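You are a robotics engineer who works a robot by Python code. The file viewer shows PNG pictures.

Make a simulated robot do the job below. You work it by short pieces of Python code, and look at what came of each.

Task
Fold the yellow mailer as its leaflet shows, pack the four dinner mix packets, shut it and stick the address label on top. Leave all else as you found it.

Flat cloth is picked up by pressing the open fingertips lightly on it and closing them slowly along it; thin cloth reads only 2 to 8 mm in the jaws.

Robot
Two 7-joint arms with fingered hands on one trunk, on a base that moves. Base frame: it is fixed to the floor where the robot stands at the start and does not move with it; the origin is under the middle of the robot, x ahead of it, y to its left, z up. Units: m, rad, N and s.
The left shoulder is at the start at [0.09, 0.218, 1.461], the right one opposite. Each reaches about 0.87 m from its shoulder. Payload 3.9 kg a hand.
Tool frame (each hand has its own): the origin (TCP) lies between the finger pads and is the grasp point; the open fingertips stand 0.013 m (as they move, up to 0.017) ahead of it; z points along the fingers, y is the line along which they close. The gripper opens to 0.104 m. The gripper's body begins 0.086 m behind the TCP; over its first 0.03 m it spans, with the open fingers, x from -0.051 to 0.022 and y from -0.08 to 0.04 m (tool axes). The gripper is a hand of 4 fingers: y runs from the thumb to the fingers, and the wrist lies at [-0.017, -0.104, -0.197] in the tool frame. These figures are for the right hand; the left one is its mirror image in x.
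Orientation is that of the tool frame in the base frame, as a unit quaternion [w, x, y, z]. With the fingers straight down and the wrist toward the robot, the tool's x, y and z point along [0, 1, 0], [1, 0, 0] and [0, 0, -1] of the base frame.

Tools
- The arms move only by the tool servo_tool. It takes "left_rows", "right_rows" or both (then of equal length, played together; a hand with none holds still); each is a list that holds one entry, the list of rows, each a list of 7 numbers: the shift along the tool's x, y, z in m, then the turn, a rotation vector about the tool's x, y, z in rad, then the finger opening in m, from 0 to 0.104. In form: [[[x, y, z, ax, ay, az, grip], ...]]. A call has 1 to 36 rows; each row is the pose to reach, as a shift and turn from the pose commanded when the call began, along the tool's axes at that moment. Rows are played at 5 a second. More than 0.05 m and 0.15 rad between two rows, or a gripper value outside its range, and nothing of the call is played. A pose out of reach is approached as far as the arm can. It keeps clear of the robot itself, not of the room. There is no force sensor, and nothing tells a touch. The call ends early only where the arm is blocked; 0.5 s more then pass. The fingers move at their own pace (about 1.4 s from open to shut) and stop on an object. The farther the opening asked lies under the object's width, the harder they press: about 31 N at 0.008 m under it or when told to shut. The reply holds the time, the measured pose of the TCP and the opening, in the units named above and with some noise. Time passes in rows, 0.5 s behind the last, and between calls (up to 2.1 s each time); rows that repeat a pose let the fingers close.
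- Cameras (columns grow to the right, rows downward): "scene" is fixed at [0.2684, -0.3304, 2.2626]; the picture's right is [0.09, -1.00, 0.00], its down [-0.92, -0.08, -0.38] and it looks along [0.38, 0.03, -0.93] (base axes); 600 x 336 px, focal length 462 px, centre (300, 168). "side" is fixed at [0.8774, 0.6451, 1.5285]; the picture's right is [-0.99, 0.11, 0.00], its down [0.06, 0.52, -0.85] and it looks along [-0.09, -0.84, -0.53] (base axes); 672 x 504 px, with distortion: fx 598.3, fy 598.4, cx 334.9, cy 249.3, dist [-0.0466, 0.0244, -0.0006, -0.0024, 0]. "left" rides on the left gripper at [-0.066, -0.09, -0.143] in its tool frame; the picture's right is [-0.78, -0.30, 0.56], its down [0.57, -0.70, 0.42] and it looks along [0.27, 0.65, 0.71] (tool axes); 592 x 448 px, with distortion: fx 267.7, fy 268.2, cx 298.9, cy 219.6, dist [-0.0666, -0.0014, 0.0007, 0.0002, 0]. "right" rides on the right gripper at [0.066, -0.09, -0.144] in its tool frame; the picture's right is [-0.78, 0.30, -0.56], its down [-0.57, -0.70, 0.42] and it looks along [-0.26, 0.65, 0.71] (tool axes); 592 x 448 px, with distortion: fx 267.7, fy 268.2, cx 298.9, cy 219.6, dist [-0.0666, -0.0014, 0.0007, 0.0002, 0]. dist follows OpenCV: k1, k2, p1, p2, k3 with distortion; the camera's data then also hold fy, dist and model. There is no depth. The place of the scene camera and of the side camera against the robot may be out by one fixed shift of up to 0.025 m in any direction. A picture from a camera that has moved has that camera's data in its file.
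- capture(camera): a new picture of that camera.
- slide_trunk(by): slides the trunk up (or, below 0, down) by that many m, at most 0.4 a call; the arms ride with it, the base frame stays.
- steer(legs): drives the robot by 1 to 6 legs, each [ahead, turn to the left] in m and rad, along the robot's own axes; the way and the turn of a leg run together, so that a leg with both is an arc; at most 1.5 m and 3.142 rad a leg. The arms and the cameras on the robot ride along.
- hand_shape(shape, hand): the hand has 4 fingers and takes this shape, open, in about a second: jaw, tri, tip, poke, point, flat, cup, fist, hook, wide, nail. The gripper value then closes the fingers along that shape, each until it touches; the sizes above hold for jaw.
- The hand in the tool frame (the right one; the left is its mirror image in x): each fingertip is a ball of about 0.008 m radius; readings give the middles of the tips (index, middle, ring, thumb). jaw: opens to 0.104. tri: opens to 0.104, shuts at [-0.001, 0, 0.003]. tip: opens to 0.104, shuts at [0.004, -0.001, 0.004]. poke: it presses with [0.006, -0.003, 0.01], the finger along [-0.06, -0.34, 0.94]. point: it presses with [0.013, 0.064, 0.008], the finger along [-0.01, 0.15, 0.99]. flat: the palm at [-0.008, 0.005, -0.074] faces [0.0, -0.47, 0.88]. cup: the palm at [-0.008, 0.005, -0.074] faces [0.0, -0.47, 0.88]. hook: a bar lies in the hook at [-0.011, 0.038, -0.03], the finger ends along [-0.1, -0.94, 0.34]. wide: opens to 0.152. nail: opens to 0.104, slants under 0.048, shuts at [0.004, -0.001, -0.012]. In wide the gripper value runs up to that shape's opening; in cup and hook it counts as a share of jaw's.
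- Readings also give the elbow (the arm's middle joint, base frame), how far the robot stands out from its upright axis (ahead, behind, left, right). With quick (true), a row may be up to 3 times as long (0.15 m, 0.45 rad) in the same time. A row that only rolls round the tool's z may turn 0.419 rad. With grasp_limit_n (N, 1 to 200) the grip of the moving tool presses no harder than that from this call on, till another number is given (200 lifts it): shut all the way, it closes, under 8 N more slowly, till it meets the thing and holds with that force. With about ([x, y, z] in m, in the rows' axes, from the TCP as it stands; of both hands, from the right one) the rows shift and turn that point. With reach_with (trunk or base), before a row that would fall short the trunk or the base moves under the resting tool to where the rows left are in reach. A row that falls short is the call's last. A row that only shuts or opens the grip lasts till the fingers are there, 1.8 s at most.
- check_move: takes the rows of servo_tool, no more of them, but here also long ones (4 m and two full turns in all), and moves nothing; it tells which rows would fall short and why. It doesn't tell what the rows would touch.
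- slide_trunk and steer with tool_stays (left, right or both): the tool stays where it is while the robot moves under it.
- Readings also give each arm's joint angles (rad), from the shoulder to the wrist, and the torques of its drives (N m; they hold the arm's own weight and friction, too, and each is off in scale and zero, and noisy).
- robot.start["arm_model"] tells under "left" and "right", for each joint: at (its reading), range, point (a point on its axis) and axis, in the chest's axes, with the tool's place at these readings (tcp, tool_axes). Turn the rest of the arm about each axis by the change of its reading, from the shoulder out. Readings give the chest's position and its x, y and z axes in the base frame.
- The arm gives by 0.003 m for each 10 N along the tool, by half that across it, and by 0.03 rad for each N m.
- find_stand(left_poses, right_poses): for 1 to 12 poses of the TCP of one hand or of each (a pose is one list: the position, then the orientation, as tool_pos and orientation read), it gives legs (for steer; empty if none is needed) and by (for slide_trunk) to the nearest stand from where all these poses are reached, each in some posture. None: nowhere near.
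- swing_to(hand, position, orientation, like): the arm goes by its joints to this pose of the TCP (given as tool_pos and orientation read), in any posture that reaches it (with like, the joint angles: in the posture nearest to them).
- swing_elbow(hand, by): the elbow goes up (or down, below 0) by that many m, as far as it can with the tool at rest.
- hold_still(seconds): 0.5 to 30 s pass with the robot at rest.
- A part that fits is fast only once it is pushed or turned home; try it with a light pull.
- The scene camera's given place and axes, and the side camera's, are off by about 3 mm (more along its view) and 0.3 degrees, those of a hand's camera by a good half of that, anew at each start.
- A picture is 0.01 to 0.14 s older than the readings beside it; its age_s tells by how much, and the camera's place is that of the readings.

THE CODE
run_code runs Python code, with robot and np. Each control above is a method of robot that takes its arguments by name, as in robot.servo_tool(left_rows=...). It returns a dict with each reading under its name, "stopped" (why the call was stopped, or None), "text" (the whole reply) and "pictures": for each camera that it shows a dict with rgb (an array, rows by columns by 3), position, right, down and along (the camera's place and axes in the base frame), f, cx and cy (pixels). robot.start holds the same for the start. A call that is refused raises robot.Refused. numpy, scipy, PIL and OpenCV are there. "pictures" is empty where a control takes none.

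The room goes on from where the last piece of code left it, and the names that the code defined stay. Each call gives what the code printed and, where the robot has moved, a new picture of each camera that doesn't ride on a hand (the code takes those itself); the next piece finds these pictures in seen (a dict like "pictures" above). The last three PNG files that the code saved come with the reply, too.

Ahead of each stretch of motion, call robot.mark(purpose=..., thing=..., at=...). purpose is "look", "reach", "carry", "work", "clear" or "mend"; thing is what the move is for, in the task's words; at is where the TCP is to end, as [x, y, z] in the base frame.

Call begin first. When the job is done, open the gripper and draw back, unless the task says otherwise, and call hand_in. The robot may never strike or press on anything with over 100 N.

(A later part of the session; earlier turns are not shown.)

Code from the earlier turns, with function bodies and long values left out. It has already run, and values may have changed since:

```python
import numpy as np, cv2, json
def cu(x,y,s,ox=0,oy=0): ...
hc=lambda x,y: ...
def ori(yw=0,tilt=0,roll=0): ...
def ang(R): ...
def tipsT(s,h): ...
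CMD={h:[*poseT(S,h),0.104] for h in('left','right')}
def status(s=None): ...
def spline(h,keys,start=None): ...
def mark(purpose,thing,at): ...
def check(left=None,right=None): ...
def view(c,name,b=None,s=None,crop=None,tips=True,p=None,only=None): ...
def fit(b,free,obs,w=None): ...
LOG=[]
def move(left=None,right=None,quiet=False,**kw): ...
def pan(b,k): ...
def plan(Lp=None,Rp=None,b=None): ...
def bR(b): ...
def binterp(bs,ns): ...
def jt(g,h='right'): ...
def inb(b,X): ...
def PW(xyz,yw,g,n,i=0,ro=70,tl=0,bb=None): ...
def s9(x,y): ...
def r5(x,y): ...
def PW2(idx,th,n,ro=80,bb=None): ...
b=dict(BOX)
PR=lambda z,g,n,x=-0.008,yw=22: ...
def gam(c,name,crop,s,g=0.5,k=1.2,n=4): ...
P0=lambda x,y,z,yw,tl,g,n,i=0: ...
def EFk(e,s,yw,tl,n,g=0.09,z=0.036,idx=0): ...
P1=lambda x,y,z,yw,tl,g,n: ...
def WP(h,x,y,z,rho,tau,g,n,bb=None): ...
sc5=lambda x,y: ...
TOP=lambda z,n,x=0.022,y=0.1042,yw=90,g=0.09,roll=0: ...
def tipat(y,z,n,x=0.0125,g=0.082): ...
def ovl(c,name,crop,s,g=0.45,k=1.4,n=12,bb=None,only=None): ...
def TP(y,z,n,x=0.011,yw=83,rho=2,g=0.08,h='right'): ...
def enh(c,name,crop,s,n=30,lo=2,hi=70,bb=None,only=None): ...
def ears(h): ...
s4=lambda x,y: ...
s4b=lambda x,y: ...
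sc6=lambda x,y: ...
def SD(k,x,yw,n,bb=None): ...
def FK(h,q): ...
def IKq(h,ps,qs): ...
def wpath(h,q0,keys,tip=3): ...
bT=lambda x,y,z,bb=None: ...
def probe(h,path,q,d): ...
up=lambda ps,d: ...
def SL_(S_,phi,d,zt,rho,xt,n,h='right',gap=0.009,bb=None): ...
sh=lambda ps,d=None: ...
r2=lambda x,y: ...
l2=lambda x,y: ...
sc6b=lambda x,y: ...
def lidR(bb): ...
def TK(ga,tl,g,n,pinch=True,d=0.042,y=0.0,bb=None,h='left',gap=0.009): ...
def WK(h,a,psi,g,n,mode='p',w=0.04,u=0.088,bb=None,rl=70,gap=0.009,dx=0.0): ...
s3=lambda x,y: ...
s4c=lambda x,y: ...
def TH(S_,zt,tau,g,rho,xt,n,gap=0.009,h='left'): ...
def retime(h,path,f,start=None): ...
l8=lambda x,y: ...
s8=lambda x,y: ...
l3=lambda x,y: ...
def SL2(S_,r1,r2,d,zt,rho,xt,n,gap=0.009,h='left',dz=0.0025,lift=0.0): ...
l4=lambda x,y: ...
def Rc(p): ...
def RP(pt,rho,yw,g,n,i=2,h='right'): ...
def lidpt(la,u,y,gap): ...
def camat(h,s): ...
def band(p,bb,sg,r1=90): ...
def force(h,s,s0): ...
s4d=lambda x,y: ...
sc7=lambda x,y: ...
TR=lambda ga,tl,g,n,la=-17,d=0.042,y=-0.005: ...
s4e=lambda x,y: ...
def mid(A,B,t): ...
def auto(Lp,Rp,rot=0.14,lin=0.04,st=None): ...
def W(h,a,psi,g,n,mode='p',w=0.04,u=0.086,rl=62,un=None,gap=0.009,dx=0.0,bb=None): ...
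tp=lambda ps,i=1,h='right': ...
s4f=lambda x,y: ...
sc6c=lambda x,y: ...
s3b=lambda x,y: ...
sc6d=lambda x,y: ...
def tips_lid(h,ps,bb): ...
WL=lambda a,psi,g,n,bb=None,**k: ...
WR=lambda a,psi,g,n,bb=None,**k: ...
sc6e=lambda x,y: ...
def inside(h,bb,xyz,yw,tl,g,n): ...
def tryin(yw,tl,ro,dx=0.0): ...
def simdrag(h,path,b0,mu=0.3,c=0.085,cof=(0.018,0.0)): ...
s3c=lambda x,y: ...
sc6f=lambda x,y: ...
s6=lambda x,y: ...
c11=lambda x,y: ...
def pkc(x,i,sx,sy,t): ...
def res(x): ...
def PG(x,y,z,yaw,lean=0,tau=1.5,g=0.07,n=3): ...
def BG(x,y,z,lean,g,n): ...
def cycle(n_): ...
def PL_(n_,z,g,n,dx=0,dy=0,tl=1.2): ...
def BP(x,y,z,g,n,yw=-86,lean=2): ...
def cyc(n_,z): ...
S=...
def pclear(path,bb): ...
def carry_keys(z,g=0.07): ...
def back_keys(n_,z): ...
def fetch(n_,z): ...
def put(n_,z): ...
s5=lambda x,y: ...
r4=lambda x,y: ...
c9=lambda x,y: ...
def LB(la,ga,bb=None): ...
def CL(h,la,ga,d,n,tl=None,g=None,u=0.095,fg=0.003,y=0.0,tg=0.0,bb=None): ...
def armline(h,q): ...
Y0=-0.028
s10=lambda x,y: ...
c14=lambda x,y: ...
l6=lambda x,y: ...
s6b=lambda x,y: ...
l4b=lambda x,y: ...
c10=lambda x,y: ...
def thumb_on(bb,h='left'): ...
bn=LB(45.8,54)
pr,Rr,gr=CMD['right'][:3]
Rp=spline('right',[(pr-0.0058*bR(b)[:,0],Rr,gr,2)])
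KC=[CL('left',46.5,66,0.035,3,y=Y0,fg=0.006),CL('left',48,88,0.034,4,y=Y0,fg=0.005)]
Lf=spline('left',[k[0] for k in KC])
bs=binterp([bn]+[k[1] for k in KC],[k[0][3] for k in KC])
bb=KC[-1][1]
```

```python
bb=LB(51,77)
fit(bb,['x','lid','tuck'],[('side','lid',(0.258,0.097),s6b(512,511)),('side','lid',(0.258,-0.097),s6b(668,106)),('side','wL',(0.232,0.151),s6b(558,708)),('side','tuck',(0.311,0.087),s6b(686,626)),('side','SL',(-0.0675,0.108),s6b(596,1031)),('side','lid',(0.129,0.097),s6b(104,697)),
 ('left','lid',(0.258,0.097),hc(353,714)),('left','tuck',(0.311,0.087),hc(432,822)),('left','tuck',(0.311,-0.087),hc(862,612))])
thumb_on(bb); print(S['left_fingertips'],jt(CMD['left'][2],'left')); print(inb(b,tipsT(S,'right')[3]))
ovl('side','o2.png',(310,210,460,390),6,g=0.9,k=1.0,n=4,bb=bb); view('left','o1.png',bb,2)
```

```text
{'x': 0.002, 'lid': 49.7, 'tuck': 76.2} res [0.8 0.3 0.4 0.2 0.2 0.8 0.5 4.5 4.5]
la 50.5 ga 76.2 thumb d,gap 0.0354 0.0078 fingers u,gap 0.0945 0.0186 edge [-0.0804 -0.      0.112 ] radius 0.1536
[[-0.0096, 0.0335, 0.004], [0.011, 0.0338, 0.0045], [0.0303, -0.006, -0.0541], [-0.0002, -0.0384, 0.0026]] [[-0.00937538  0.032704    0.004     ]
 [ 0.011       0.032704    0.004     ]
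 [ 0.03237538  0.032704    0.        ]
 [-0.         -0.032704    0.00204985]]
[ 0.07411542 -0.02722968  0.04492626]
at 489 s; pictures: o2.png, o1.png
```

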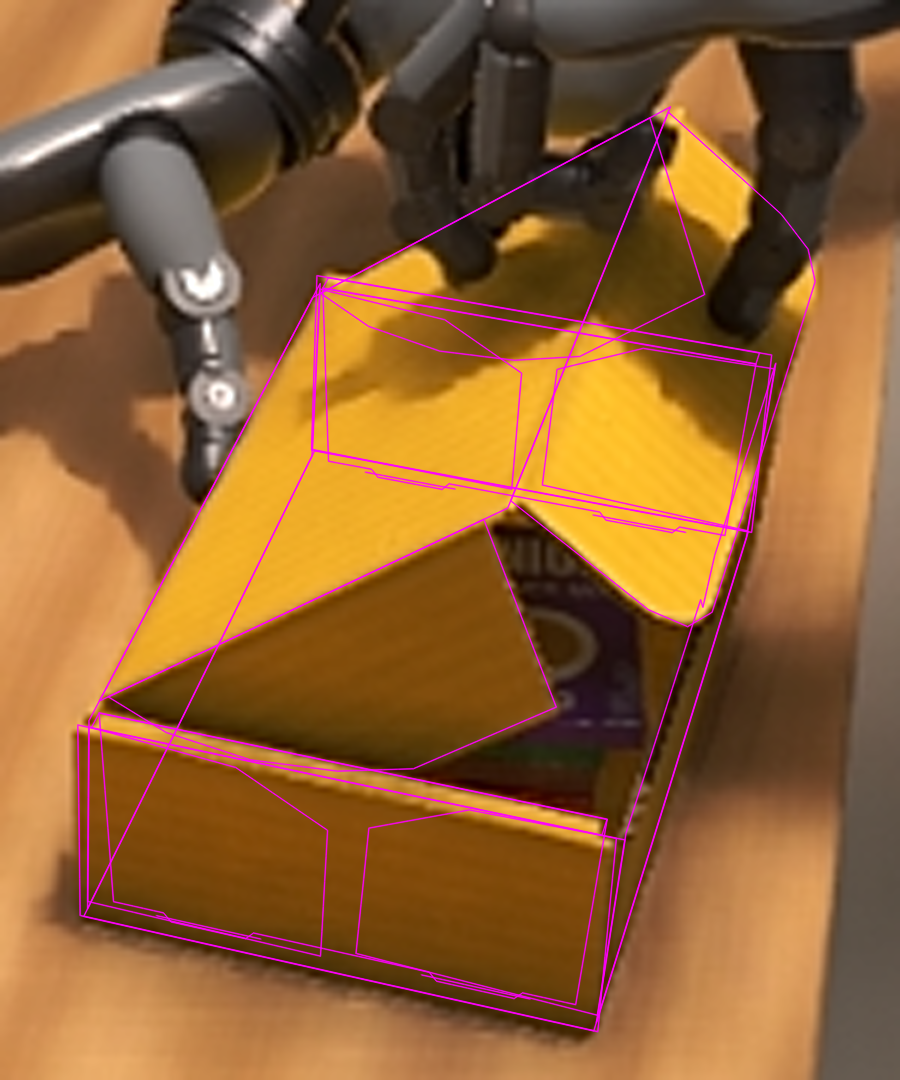

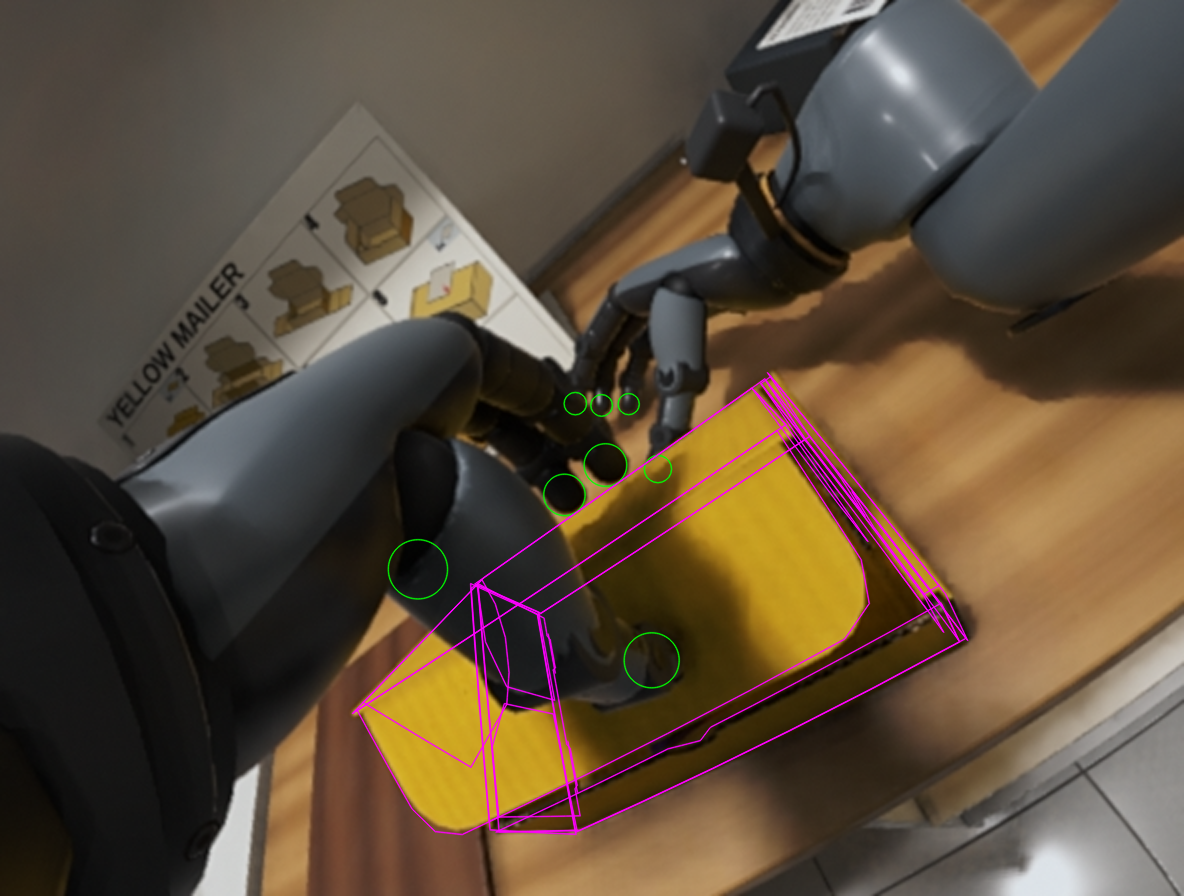

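```python
b.update(x=0.002)
def CF(la,ga,d,n,flex=0.0075,fg=0.003,u=0.095,arm=0.002,tg=0.0):
    b_=LB(la,ga); ht,dv,nt,_=pan(b_,'tuck'); hl,du,nl,_=pan(b_,'lid'); Y=bR(b_)[:,1]
    T_=ht+d*dv+(0.0085-arm+tg)*nt+Y0*Y; F_=hl+u*du+(0.0093+fg)*nl+Y0*Y; v=bR(b_).T@(F_-T_)
    g=np.linalg.norm(v)-0.016-flex; tl=np.degrees(np.arctan2(v[2],v[0]))+np.degrees(0.002/(g+0.016)); R=bR(b_)@ori(0,tl)
    return (T_+flex*R[:,1]-R@jt(g,'left')[3],R,float(g),n),b_
now=CF(50.5,76.2,0.0354,1,0.0057,0.009)[0]; print(now[0]-CMD['left'][0],ang(now[1]),now[2],CMD['left'][2])
KC=[CF(52.5,92,0.035,3,0.0068,0.005),CF(56,104,0.034,3,0.0075,0.002)]
Lf=spline('left',[k[0] for k in KC]); bs=binterp([bb]+[k[1] for k in KC],[k[0][3] for k in KC])
plan(Lf,None,bs); print([round(x[2],4) for x in Lf])
mark('work','yellow mailer: tuck flap in behind the front wall',Lf[-1][0])
r=move(Lf,None)
bb=KC[-1][1]
view('left','o1.png',bb,2); ovl('side','o2.png',(310,210,460,390),6,g=0.9,k=1.0,n=4,bb=bb); gam('side','o3.png',(370,290,440,370),12,g=0.8,k=1.1,n=12); thumb_on(bb); print(S['left_fingertips'])
```

```text
[-1.41780364e-03  3.80231095e-05 -4.17405060e-04] [-5.2  8.6  0. ] 0.04894865462036341 0.049408007670647625
left n 6 steps [0.004 0.067]
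  err 0.000 ymin 0.22 marg 0.52
  q [ 1.56  0.24 -2.04  1.8   0.3  -1.41  2.33] err 0.000 elb [-0.16  0.51  0.46] wr [-0.2   0.23  0.26] ymin 0.22 marg 0.52 j3
every row is in reach
left 
  left near: lid 2mm(mtip@5), tuck -8mm(ttip@5)
  hand-hand (np.float64(0.075), 'ipip', 'cam', 0)
[0.0477, 0.044, 0.0404, 0.0371, 0.0339, 0.0325]
t 490.4 stopped None chest [-0.529  0.319  0.467]
left tri [-0.0331  0.1961  0.1224] [-5.6 23.2 -0.1] w 0.0469 dev [-1.9  1.2  0.7] [-0.1  0.2 -0.5] elb [-0.16  0.51  0.46] q [1.56, 0.243, -2.049, 1.822, 0.291, -1.414, 2.339]
   tips [[-0.006, 0.1848, 0.13], [-0.003, 0.2044, 0.1315], [-0.059, 0.2293, 0.1722], [-0.0636, 0.1991, 0.1067]]
right wide [0.1223 0.1929 0.0467] [11.2 -0.3 59.5] w 0.0788 dev [-1.1 -0.9  1. ] [-0.5  0.2  0.1] elb [-0.22 -0.05  0.35] q [0.899, 0.789, -1.71, 0.922, 0.511, 0.693, 1.977]
   tips [[0.1668, 0.2113, 0.0541], [0.1705, 0.1999, 0.0347], [0.1726, 0.1854, 0.0172], [0.0739, 0.1854, 0.0453]]
la 56.0 ga 104 thumb d,gap 0.0357 0.0105 fingers u,gap 0.095 0.0149 edge [-0.0612 -0.      0.0821] radius 0.128
[[-0.0086, 0.0288, 0.0041], [0.0112, 0.0304, 0.0031], [0.0304, -0.007, -0.0573], [0.0, -0.0343, 0.0024]]
at 499 s; pictures: scene, side, o1.png, o2.png, o3.png
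```

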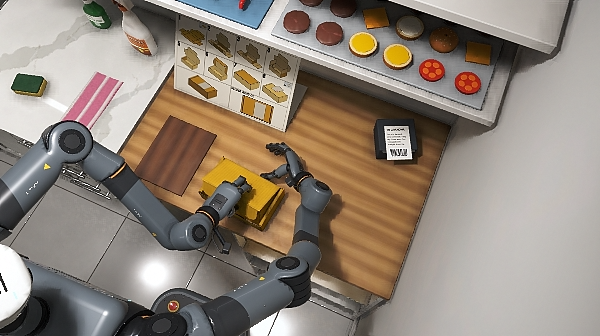

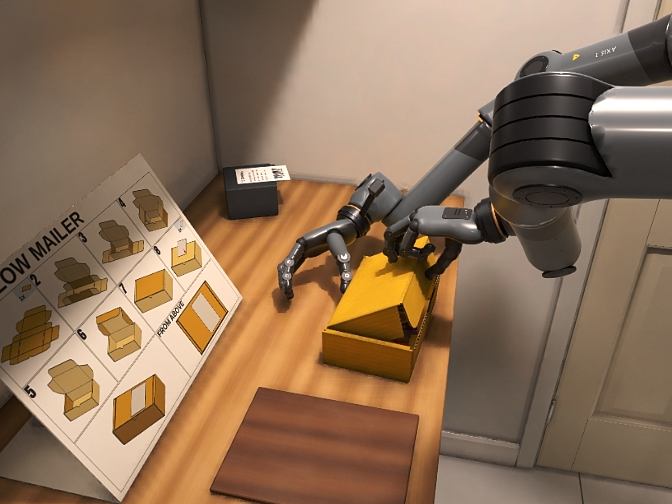

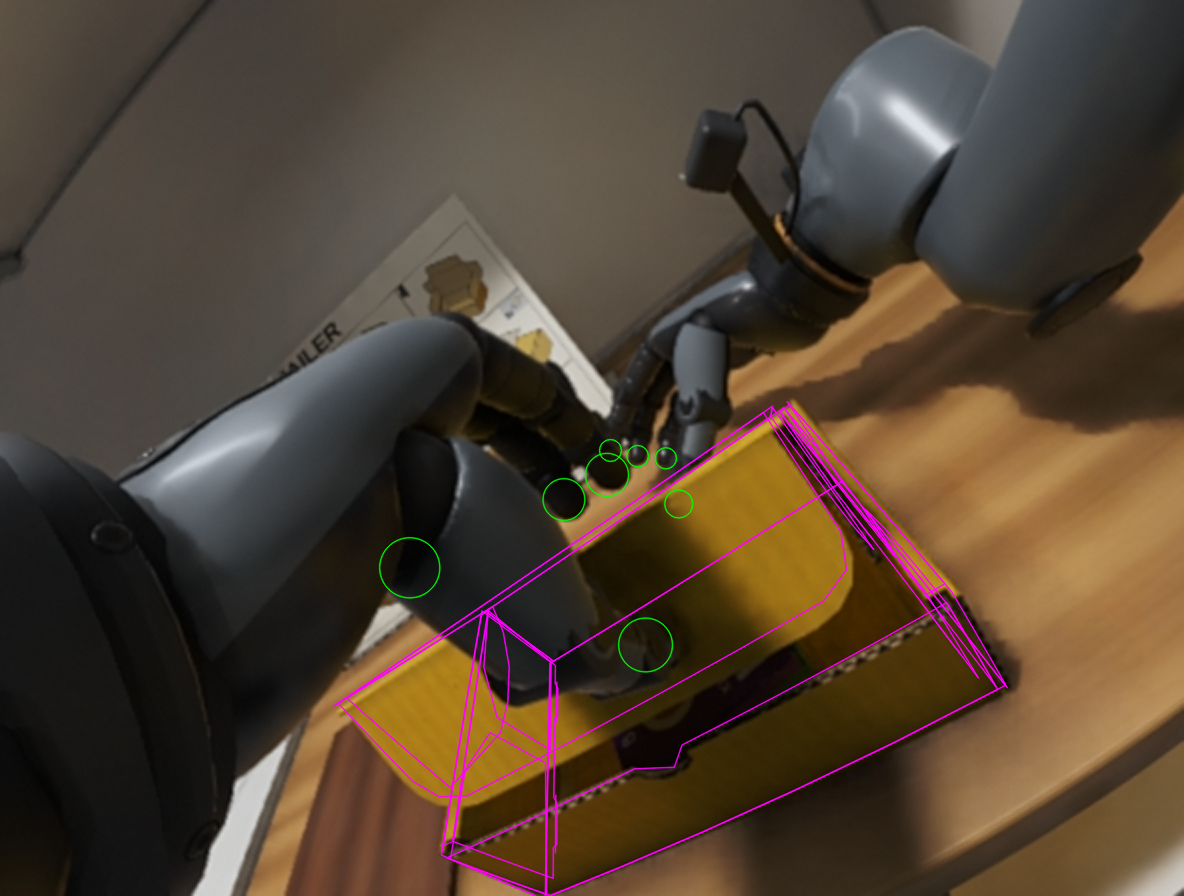

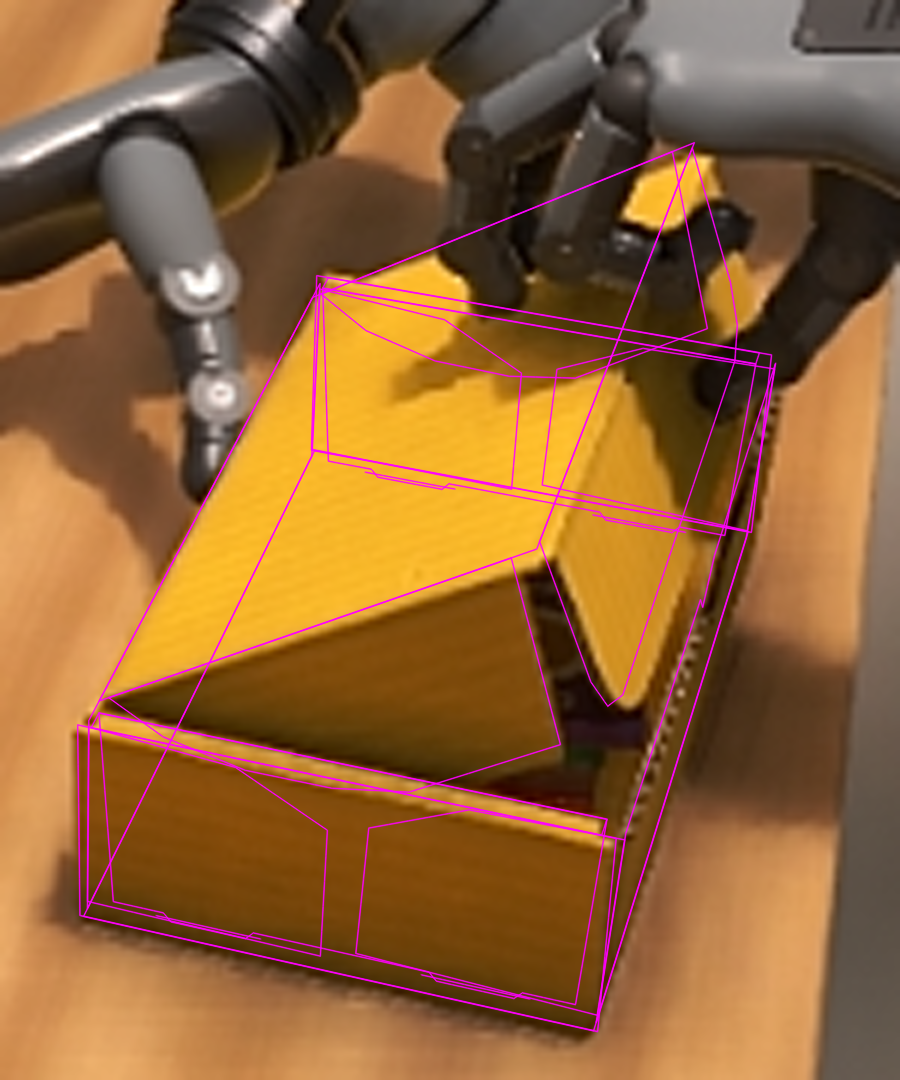

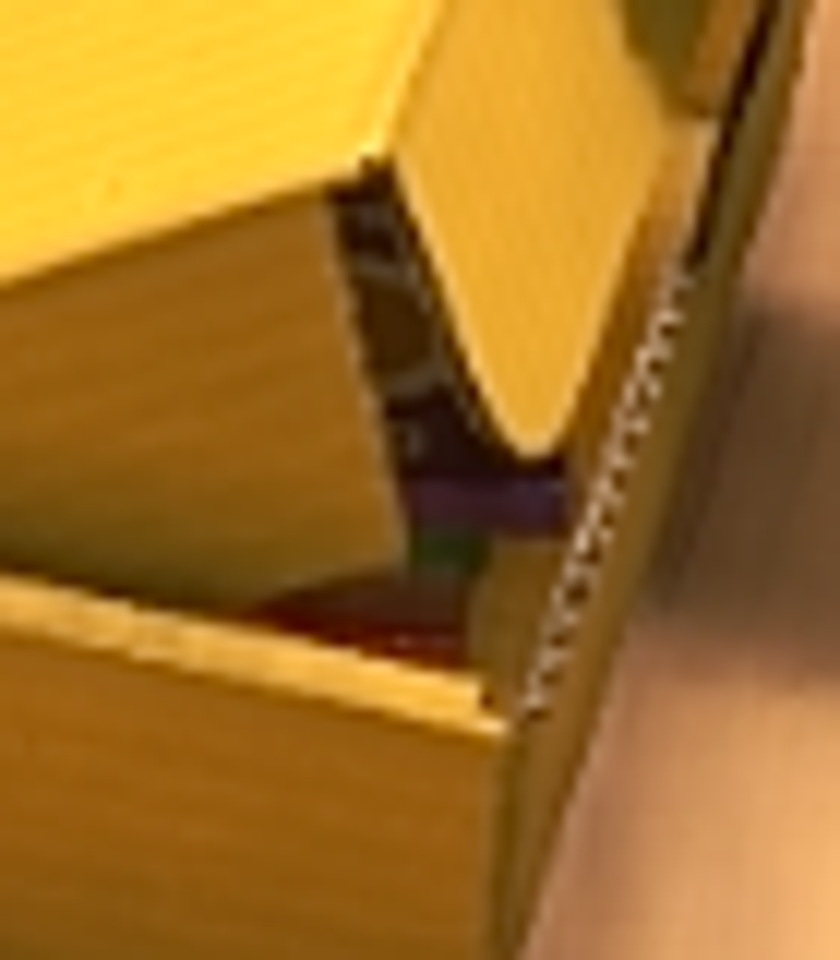

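```python
import inspect
status()
print(b)
```

```text
t 490.4 stopped None chest [-0.529  0.319  0.467]
left tri [-0.0331  0.1961  0.1224] [-5.6 23.2 -0.1] w 0.0469 dev [-1.9  1.2  0.7] [-0.1  0.2 -0.5] elb [-0.16  0.51  0.46] q [1.56, 0.243, -2.049, 1.822, 0.291, -1.414, 2.339]
   tips [[-0.006, 0.1848, 0.13], [-0.003, 0.2044, 0.1315], [-0.059, 0.2293, 0.1722], [-0.0636, 0.1991, 0.1067]]
right wide [0.1223 0.1929 0.0467] [11.2 -0.3 59.5] w 0.0788 dev [-1.1 -0.9  1. ] [-0.5  0.2  0.1] elb [-0.22 -0.05  0.35] q [0.899, 0.789, -1.71, 0.922, 0.511, 0.693, 1.977]
   tips [[0.1668, 0.2113, 0.0541], [0.1705, 0.1999, 0.0347], [0.1726, 0.1854, 0.0172], [0.0739, 0.1854, 0.0453]]
{'x': 0.002, 'y': 0.22, 'z': 0.002, 'yaw': -5.2, 'pitch': 0, 'roll': 0, 'F': 87.5, 'B': 90.8, 'lid': -4.6, 'tuck': 46, 'eFL': 90, 'eBL': 90, 'SL': 90, 'rL': 90, 'IL': 90, 'wL': 94, 'eFR': 90, 'eBR': 90, 'SR': 90, 'rR': 90, 'IR': 90, 'wR': 90}
at 499 s; pictures: none, as the robot has not moved
```

```python
bb=LB(57.5,101)
ovl('side','o1.png',(310,210,460,390),6,bb=bb)
gam('left','o2.png',None,2,0.5,1.2,8) if False else None
gam('left','o2.png',(0,0,592,448),2,0.5,1.2,8)
gam('scene','o3.png',(0,0,600,336),2,0.7,1.0,8)
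thumb_on(bb)
```

```text
la 57.5 ga 101 thumb d,gap 0.0327 0.0089 fingers u,gap 0.0946 0.0174 edge [-0.0644 -0.      0.0798] radius 0.131
at 512 s; pictures: o1.png, o2.png, o3.png
```

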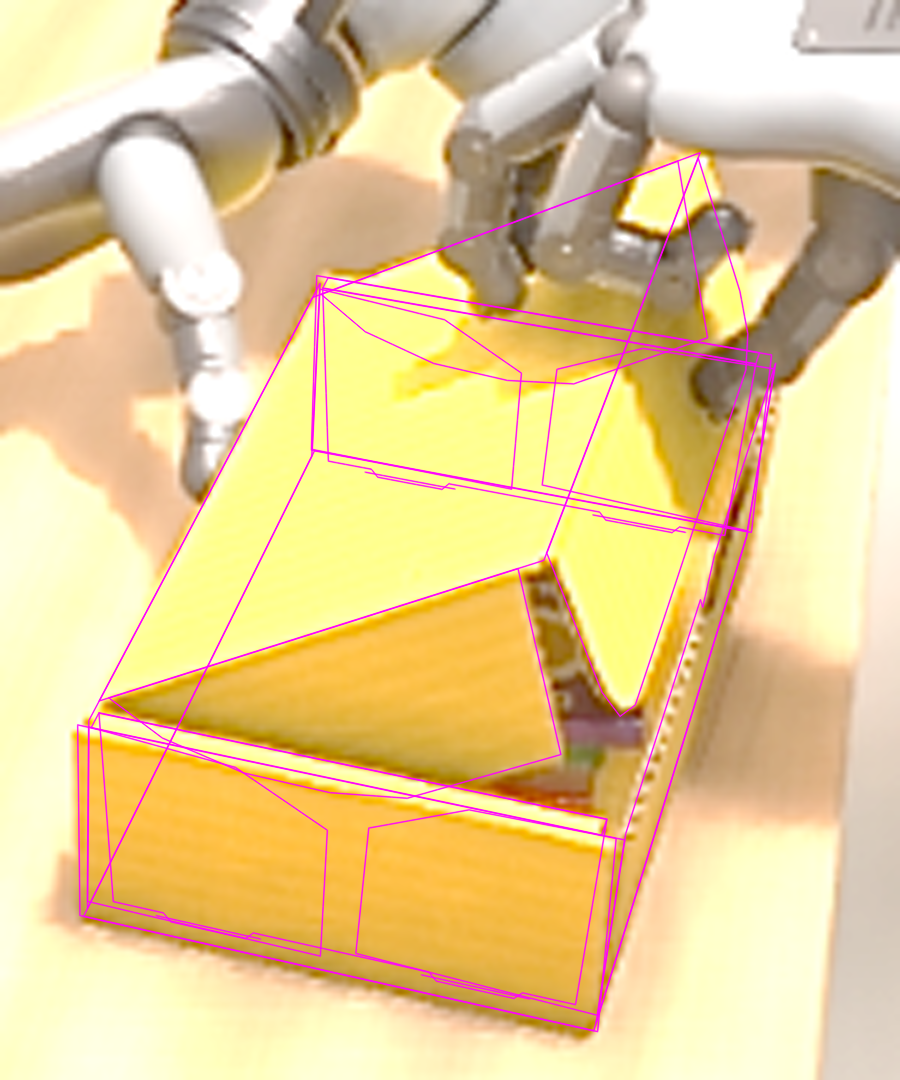

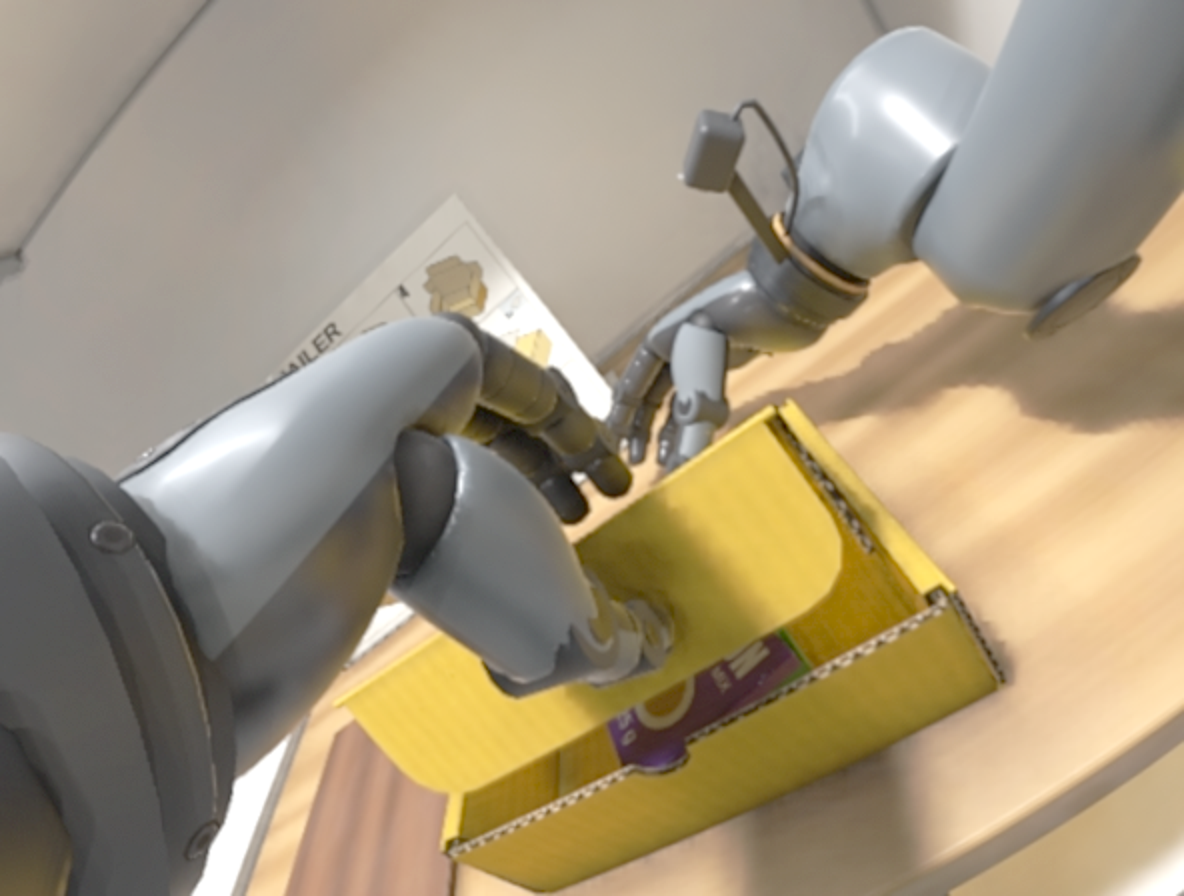

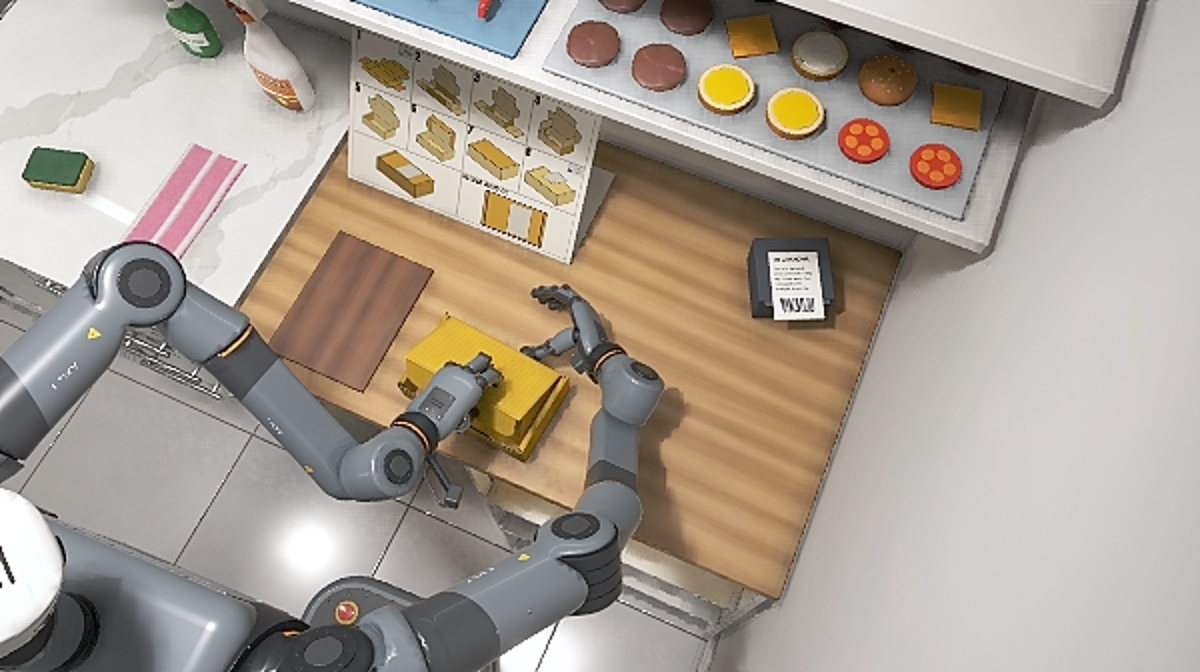

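```python
ks=[CF(62,104,0.033,3,0.010,0.001),CF(69,104,0.032,3,0.010,0.001)]
for k,b_ in ks: print(k[0].round(4),ang(k[1]),round(k[2],4))
print(CMD['left'][0].round(4),ang(CMD['left'][1]),CMD['left'][2])
Lp=spline('left',[k for k,_ in ks])
check(Lp)
print([round(x[2],4) for x in Lp])
```

```text
[-0.0357  0.1953  0.112 ] [-5.2 28.2  0. ] 0.0285
[-0.0406  0.1958  0.0998] [-5.2 34.4  0. ] 0.0279
[-0.0313  0.1949  0.1217] [-5.2 23.4 -0. ] 0.03246964222613569
left n 6 steps [0.005 0.045]
  err 0.000 ymin 0.22 marg 0.40
  q [ 1.49  0.12 -2.17  1.71  0.14 -1.57  2.47] err 0.000 elb [-0.17  0.49  0.43] wr [-0.24  0.23  0.2 ] ymin 0.23 marg 0.40 j3
every row is in reach
left 
[0.0315, 0.0297, 0.0285, 0.0282, 0.028, 0.0279]
at 514 s; pictures: scene, side
```

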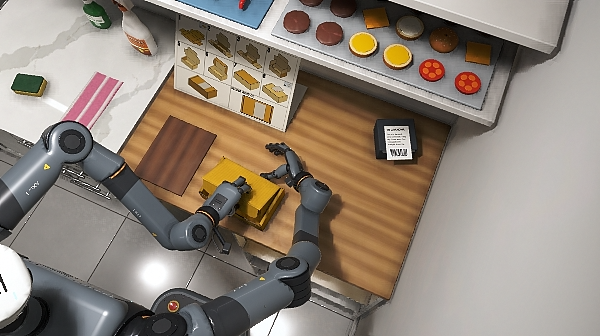

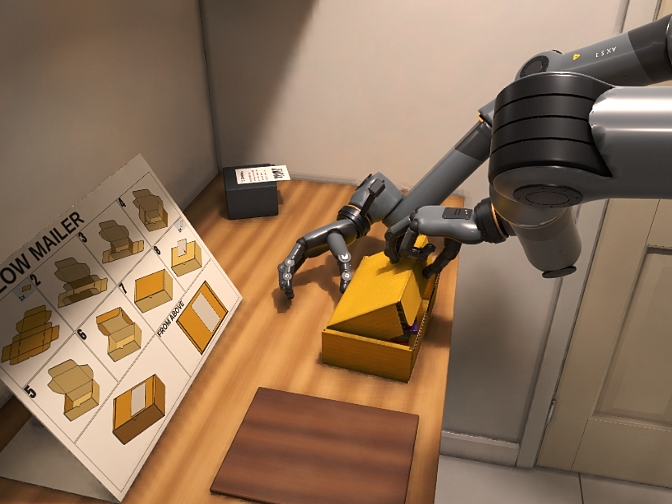

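```python
Lp=[(p,R,0.028) for p,R,g in Lp]
mark('work','mailer lid and tuck',Lp[-1][0])
move(Lp)
bb=LB(69,103)
ovl('side','o1.png',(310,210,460,390),6,bb=bb)
gam('left','o2.png',(0,0,592,448),2,0.5,1.2,8)
thumb_on(bb)
```

```text
t 516.1 stopped None chest [-0.53   0.318  0.47 ]
left tri [-0.0437  0.1966  0.0989] [-5.6 34.2  0.1] w 0.0339 dev [-3.1  0.9 -0.9] [ 0.1  0.2 -0.3] elb [-0.17  0.51  0.4 ] q [1.374, 0.166, -2.1, 1.702, 0.026, -1.585, 2.361]
   tips [[-0.0228, 0.186, 0.1091], [-0.0208, 0.2056, 0.1092], [-0.0786, 0.2305, 0.1424], [-0.0636, 0.1981, 0.0813]]
right wide [0.1232 0.1937 0.0469] [11.1 -0.1 59.8] w 0.0806 dev [-0.2 -0.1  1.2] [-0.2  0.1 -0. ] elb [-0.22 -0.04  0.34] q [0.897, 0.782, -1.71, 0.915, 0.515, 0.695, 1.977]
   tips [[0.1678, 0.212, 0.0544], [0.1715, 0.2008, 0.035], [0.1736, 0.1863, 0.0174], [0.0755, 0.1868, 0.0452]]
la 69.0 ga 103 thumb d,gap 0.0303 0.0044 fingers u,gap 0.0974 0.0104 edge [-0.0629 -0.      0.0533] radius 0.129
at 516 s; pictures: scene, side, o1.png, o2.png
```

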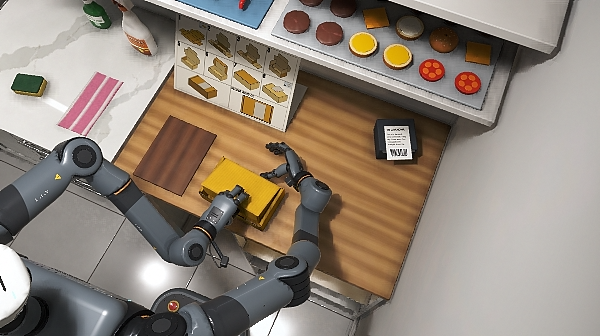

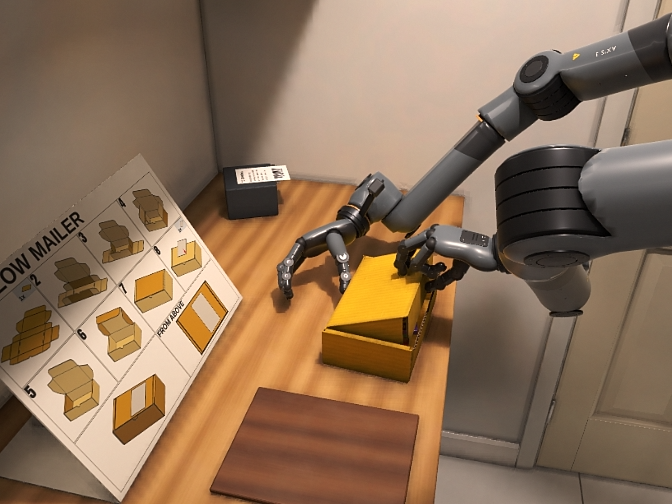

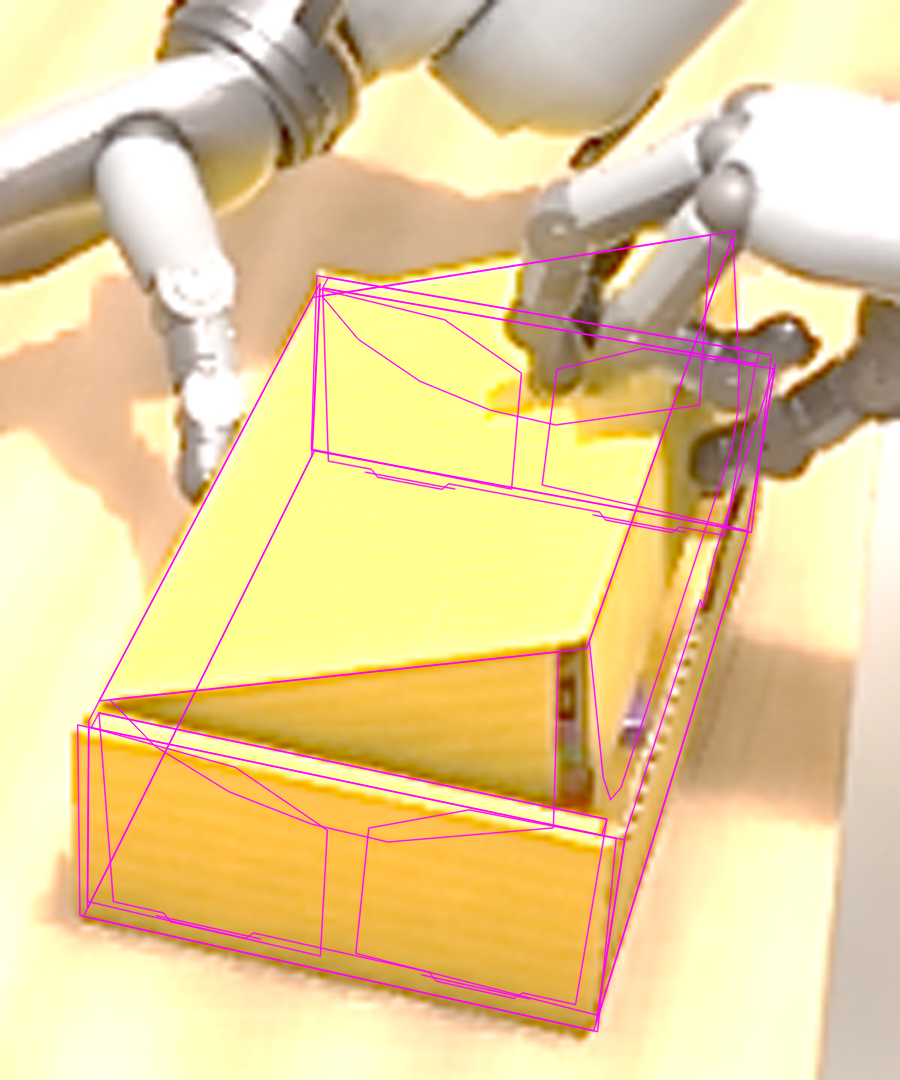

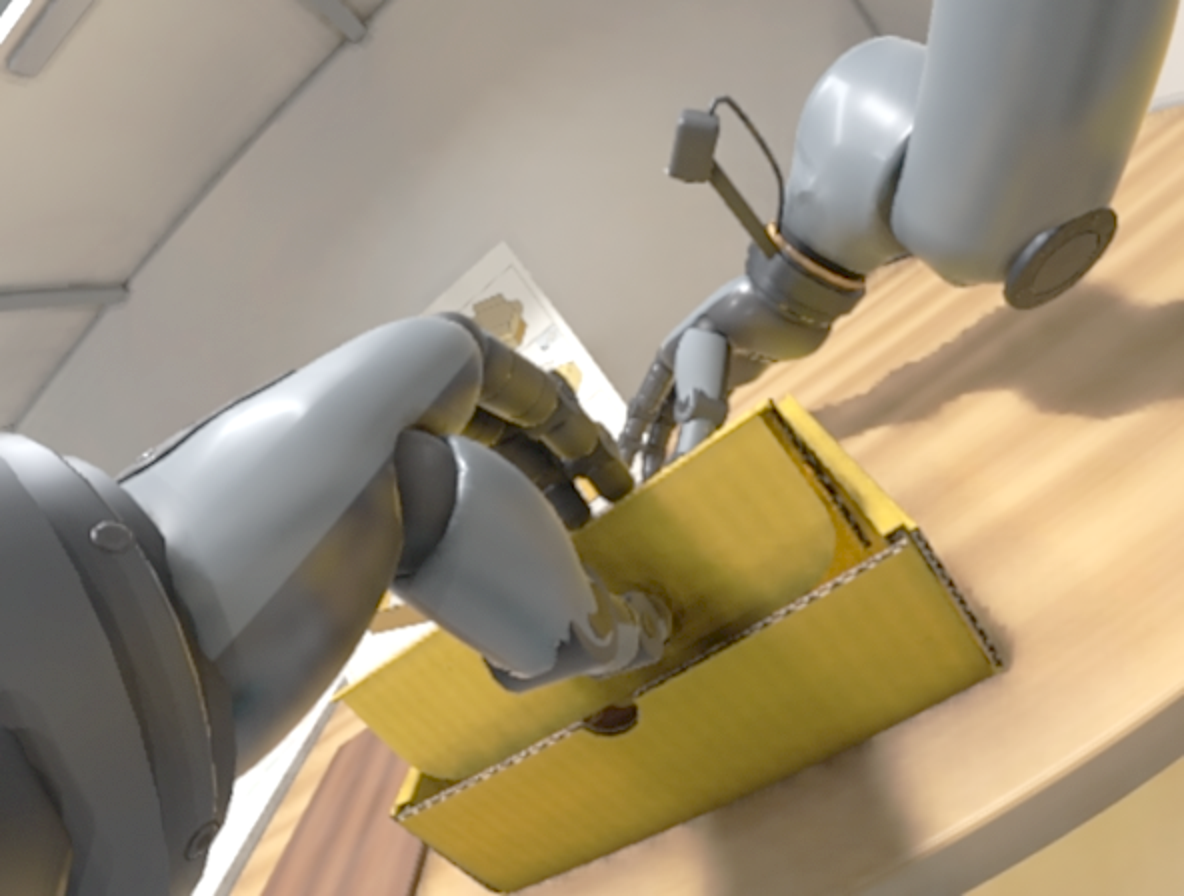

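```python
def PF(la,tl,g,n,u=0.097,fg=0.0,y=None):
    b_=LB(la,95); hl,du,nl,_=pan(b_,'lid'); Y=bR(b_)[:,1]
    R=bR(b_)@ori(0,tl); F_=hl+u*du+(0.0093+fg)*nl+(YF if y is None else y)*Y
    return (F_-R@jt(g,'left')[0],R,g,n)
YF=inb(b,CMD['left'][0]+CMD['left'][1]@jt(0.028,'left')[0])[1]; print(YF)
c=CMD['left']; f=c[0]+c[1]@jt(0.028,'left')[0]; hl,du,nl,_=pan(LB(69,95),'lid'); print((f-hl)@du,(f-hl)@nl)
ks=[PF(70,28,0.046,2,u=0.096,fg=0.0005),PF(73,20,0.06,2,u=0.096),PF(81,12,0.06,3,u=0.096,fg=-0.001)]
Lp=spline('left',ks)
for p,R,g in Lp: print(inb(b,p+R@jt(g,'left')[0]).round(4),inb(b,p+R@jt(g,'left')[3]).round(4),round(g,4))
check(Lp)
```

```text
-0.036346153846153896
0.09569008156514161 0.010917900462647935
[-0.0203 -0.0363  0.1083] [-0.0644 -0.0277  0.0826] 0.035
[-0.0212 -0.0363  0.1065] [-0.0769 -0.0271  0.0791] 0.046
[-0.022  -0.0364  0.1046] [-0.0877 -0.0267  0.0777] 0.055
[-0.0235 -0.0363  0.1015] [-0.0956 -0.0265  0.0775] 0.06
[-0.0256 -0.0363  0.0961] [-0.099  -0.0264  0.0766] 0.06
[-0.0272 -0.0363  0.0904] [-0.1017 -0.0265  0.0749] 0.06
[-0.0279 -0.0363  0.0877] [-0.1027 -0.0265  0.074 ] 0.06
left n 7 steps [0.007 0.072]
  err 0.000 ymin 0.23 marg 0.45
  q [ 1.38  0.27 -1.95  1.81  0.33 -1.37  2.18] err 0.000 elb [-0.17  0.54  0.41] wr [-0.21  0.23  0.25] ymin 0.23 marg 0.62 j3
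every row is in reach
left
at 516 s; pictures: scene, side
```

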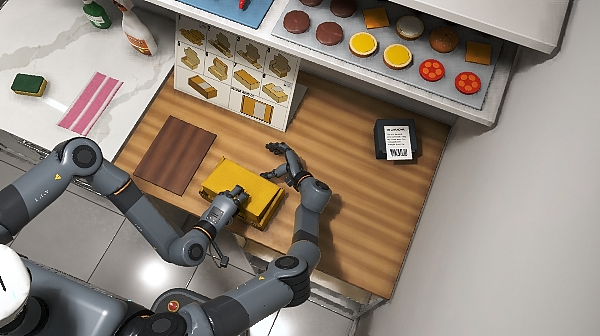

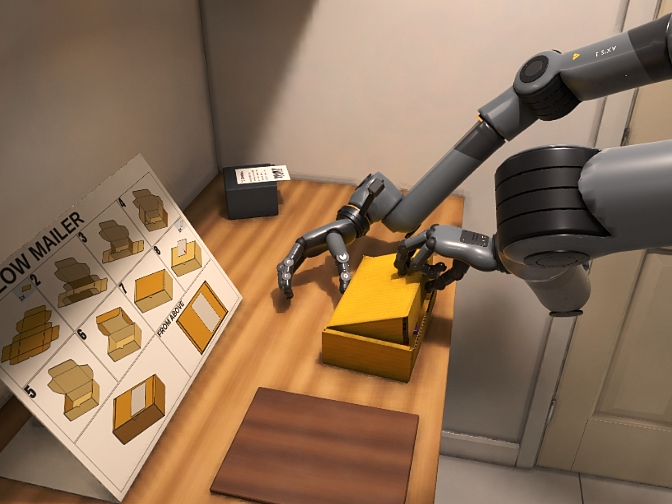

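```python
mark('work','mailer lid',Lp[-1][0])
move(Lp)
bb=LB(80,96)
ovl('side','o1.png',(310,210,460,390),6,bb=bb)
gam('left','o2.png',(0,0,592,448),2,0.5,1.2,8)
thumb_on(bb)
```

```text
t 518.0 stopped None chest [-0.528  0.32   0.468]
left tri [-0.067   0.2     0.0839] [-5.3 12.1 -0. ] w 0.0606 dev [-1.   0.4  0.2] [-0.1 -0.1 -0.2] elb [-0.17  0.54  0.41] q [1.382, 0.281, -1.943, 1.822, 0.326, -1.377, 2.176]
   tips [[-0.0316, 0.1869, 0.0874], [-0.0265, 0.207, 0.0881], [-0.0816, 0.2322, 0.1348], [-0.1042, 0.2033, 0.0724]]
right wide [0.1218 0.1938 0.0458] [11.2 -0.3 59.8] w 0.0795 dev [-1.5 -0.   0.1] [-0.3  0.2  0.1] elb [-0.22 -0.05  0.34] q [0.897, 0.787, -1.709, 0.923, 0.513, 0.691, 1.976]
   tips [[0.1664, 0.2122, 0.0532], [0.17, 0.2009, 0.0338], [0.1722, 0.1864, 0.0162], [0.0738, 0.1863, 0.0447]]
la 80.0 ga 96 thumb d,gap 0.0175 0.0417 fingers u,gap 0.0986 0.0058 edge [-0.0655  0.      0.029 ] radius 0.1358
at 518 s; pictures: scene, side, o1.png, o2.png
```

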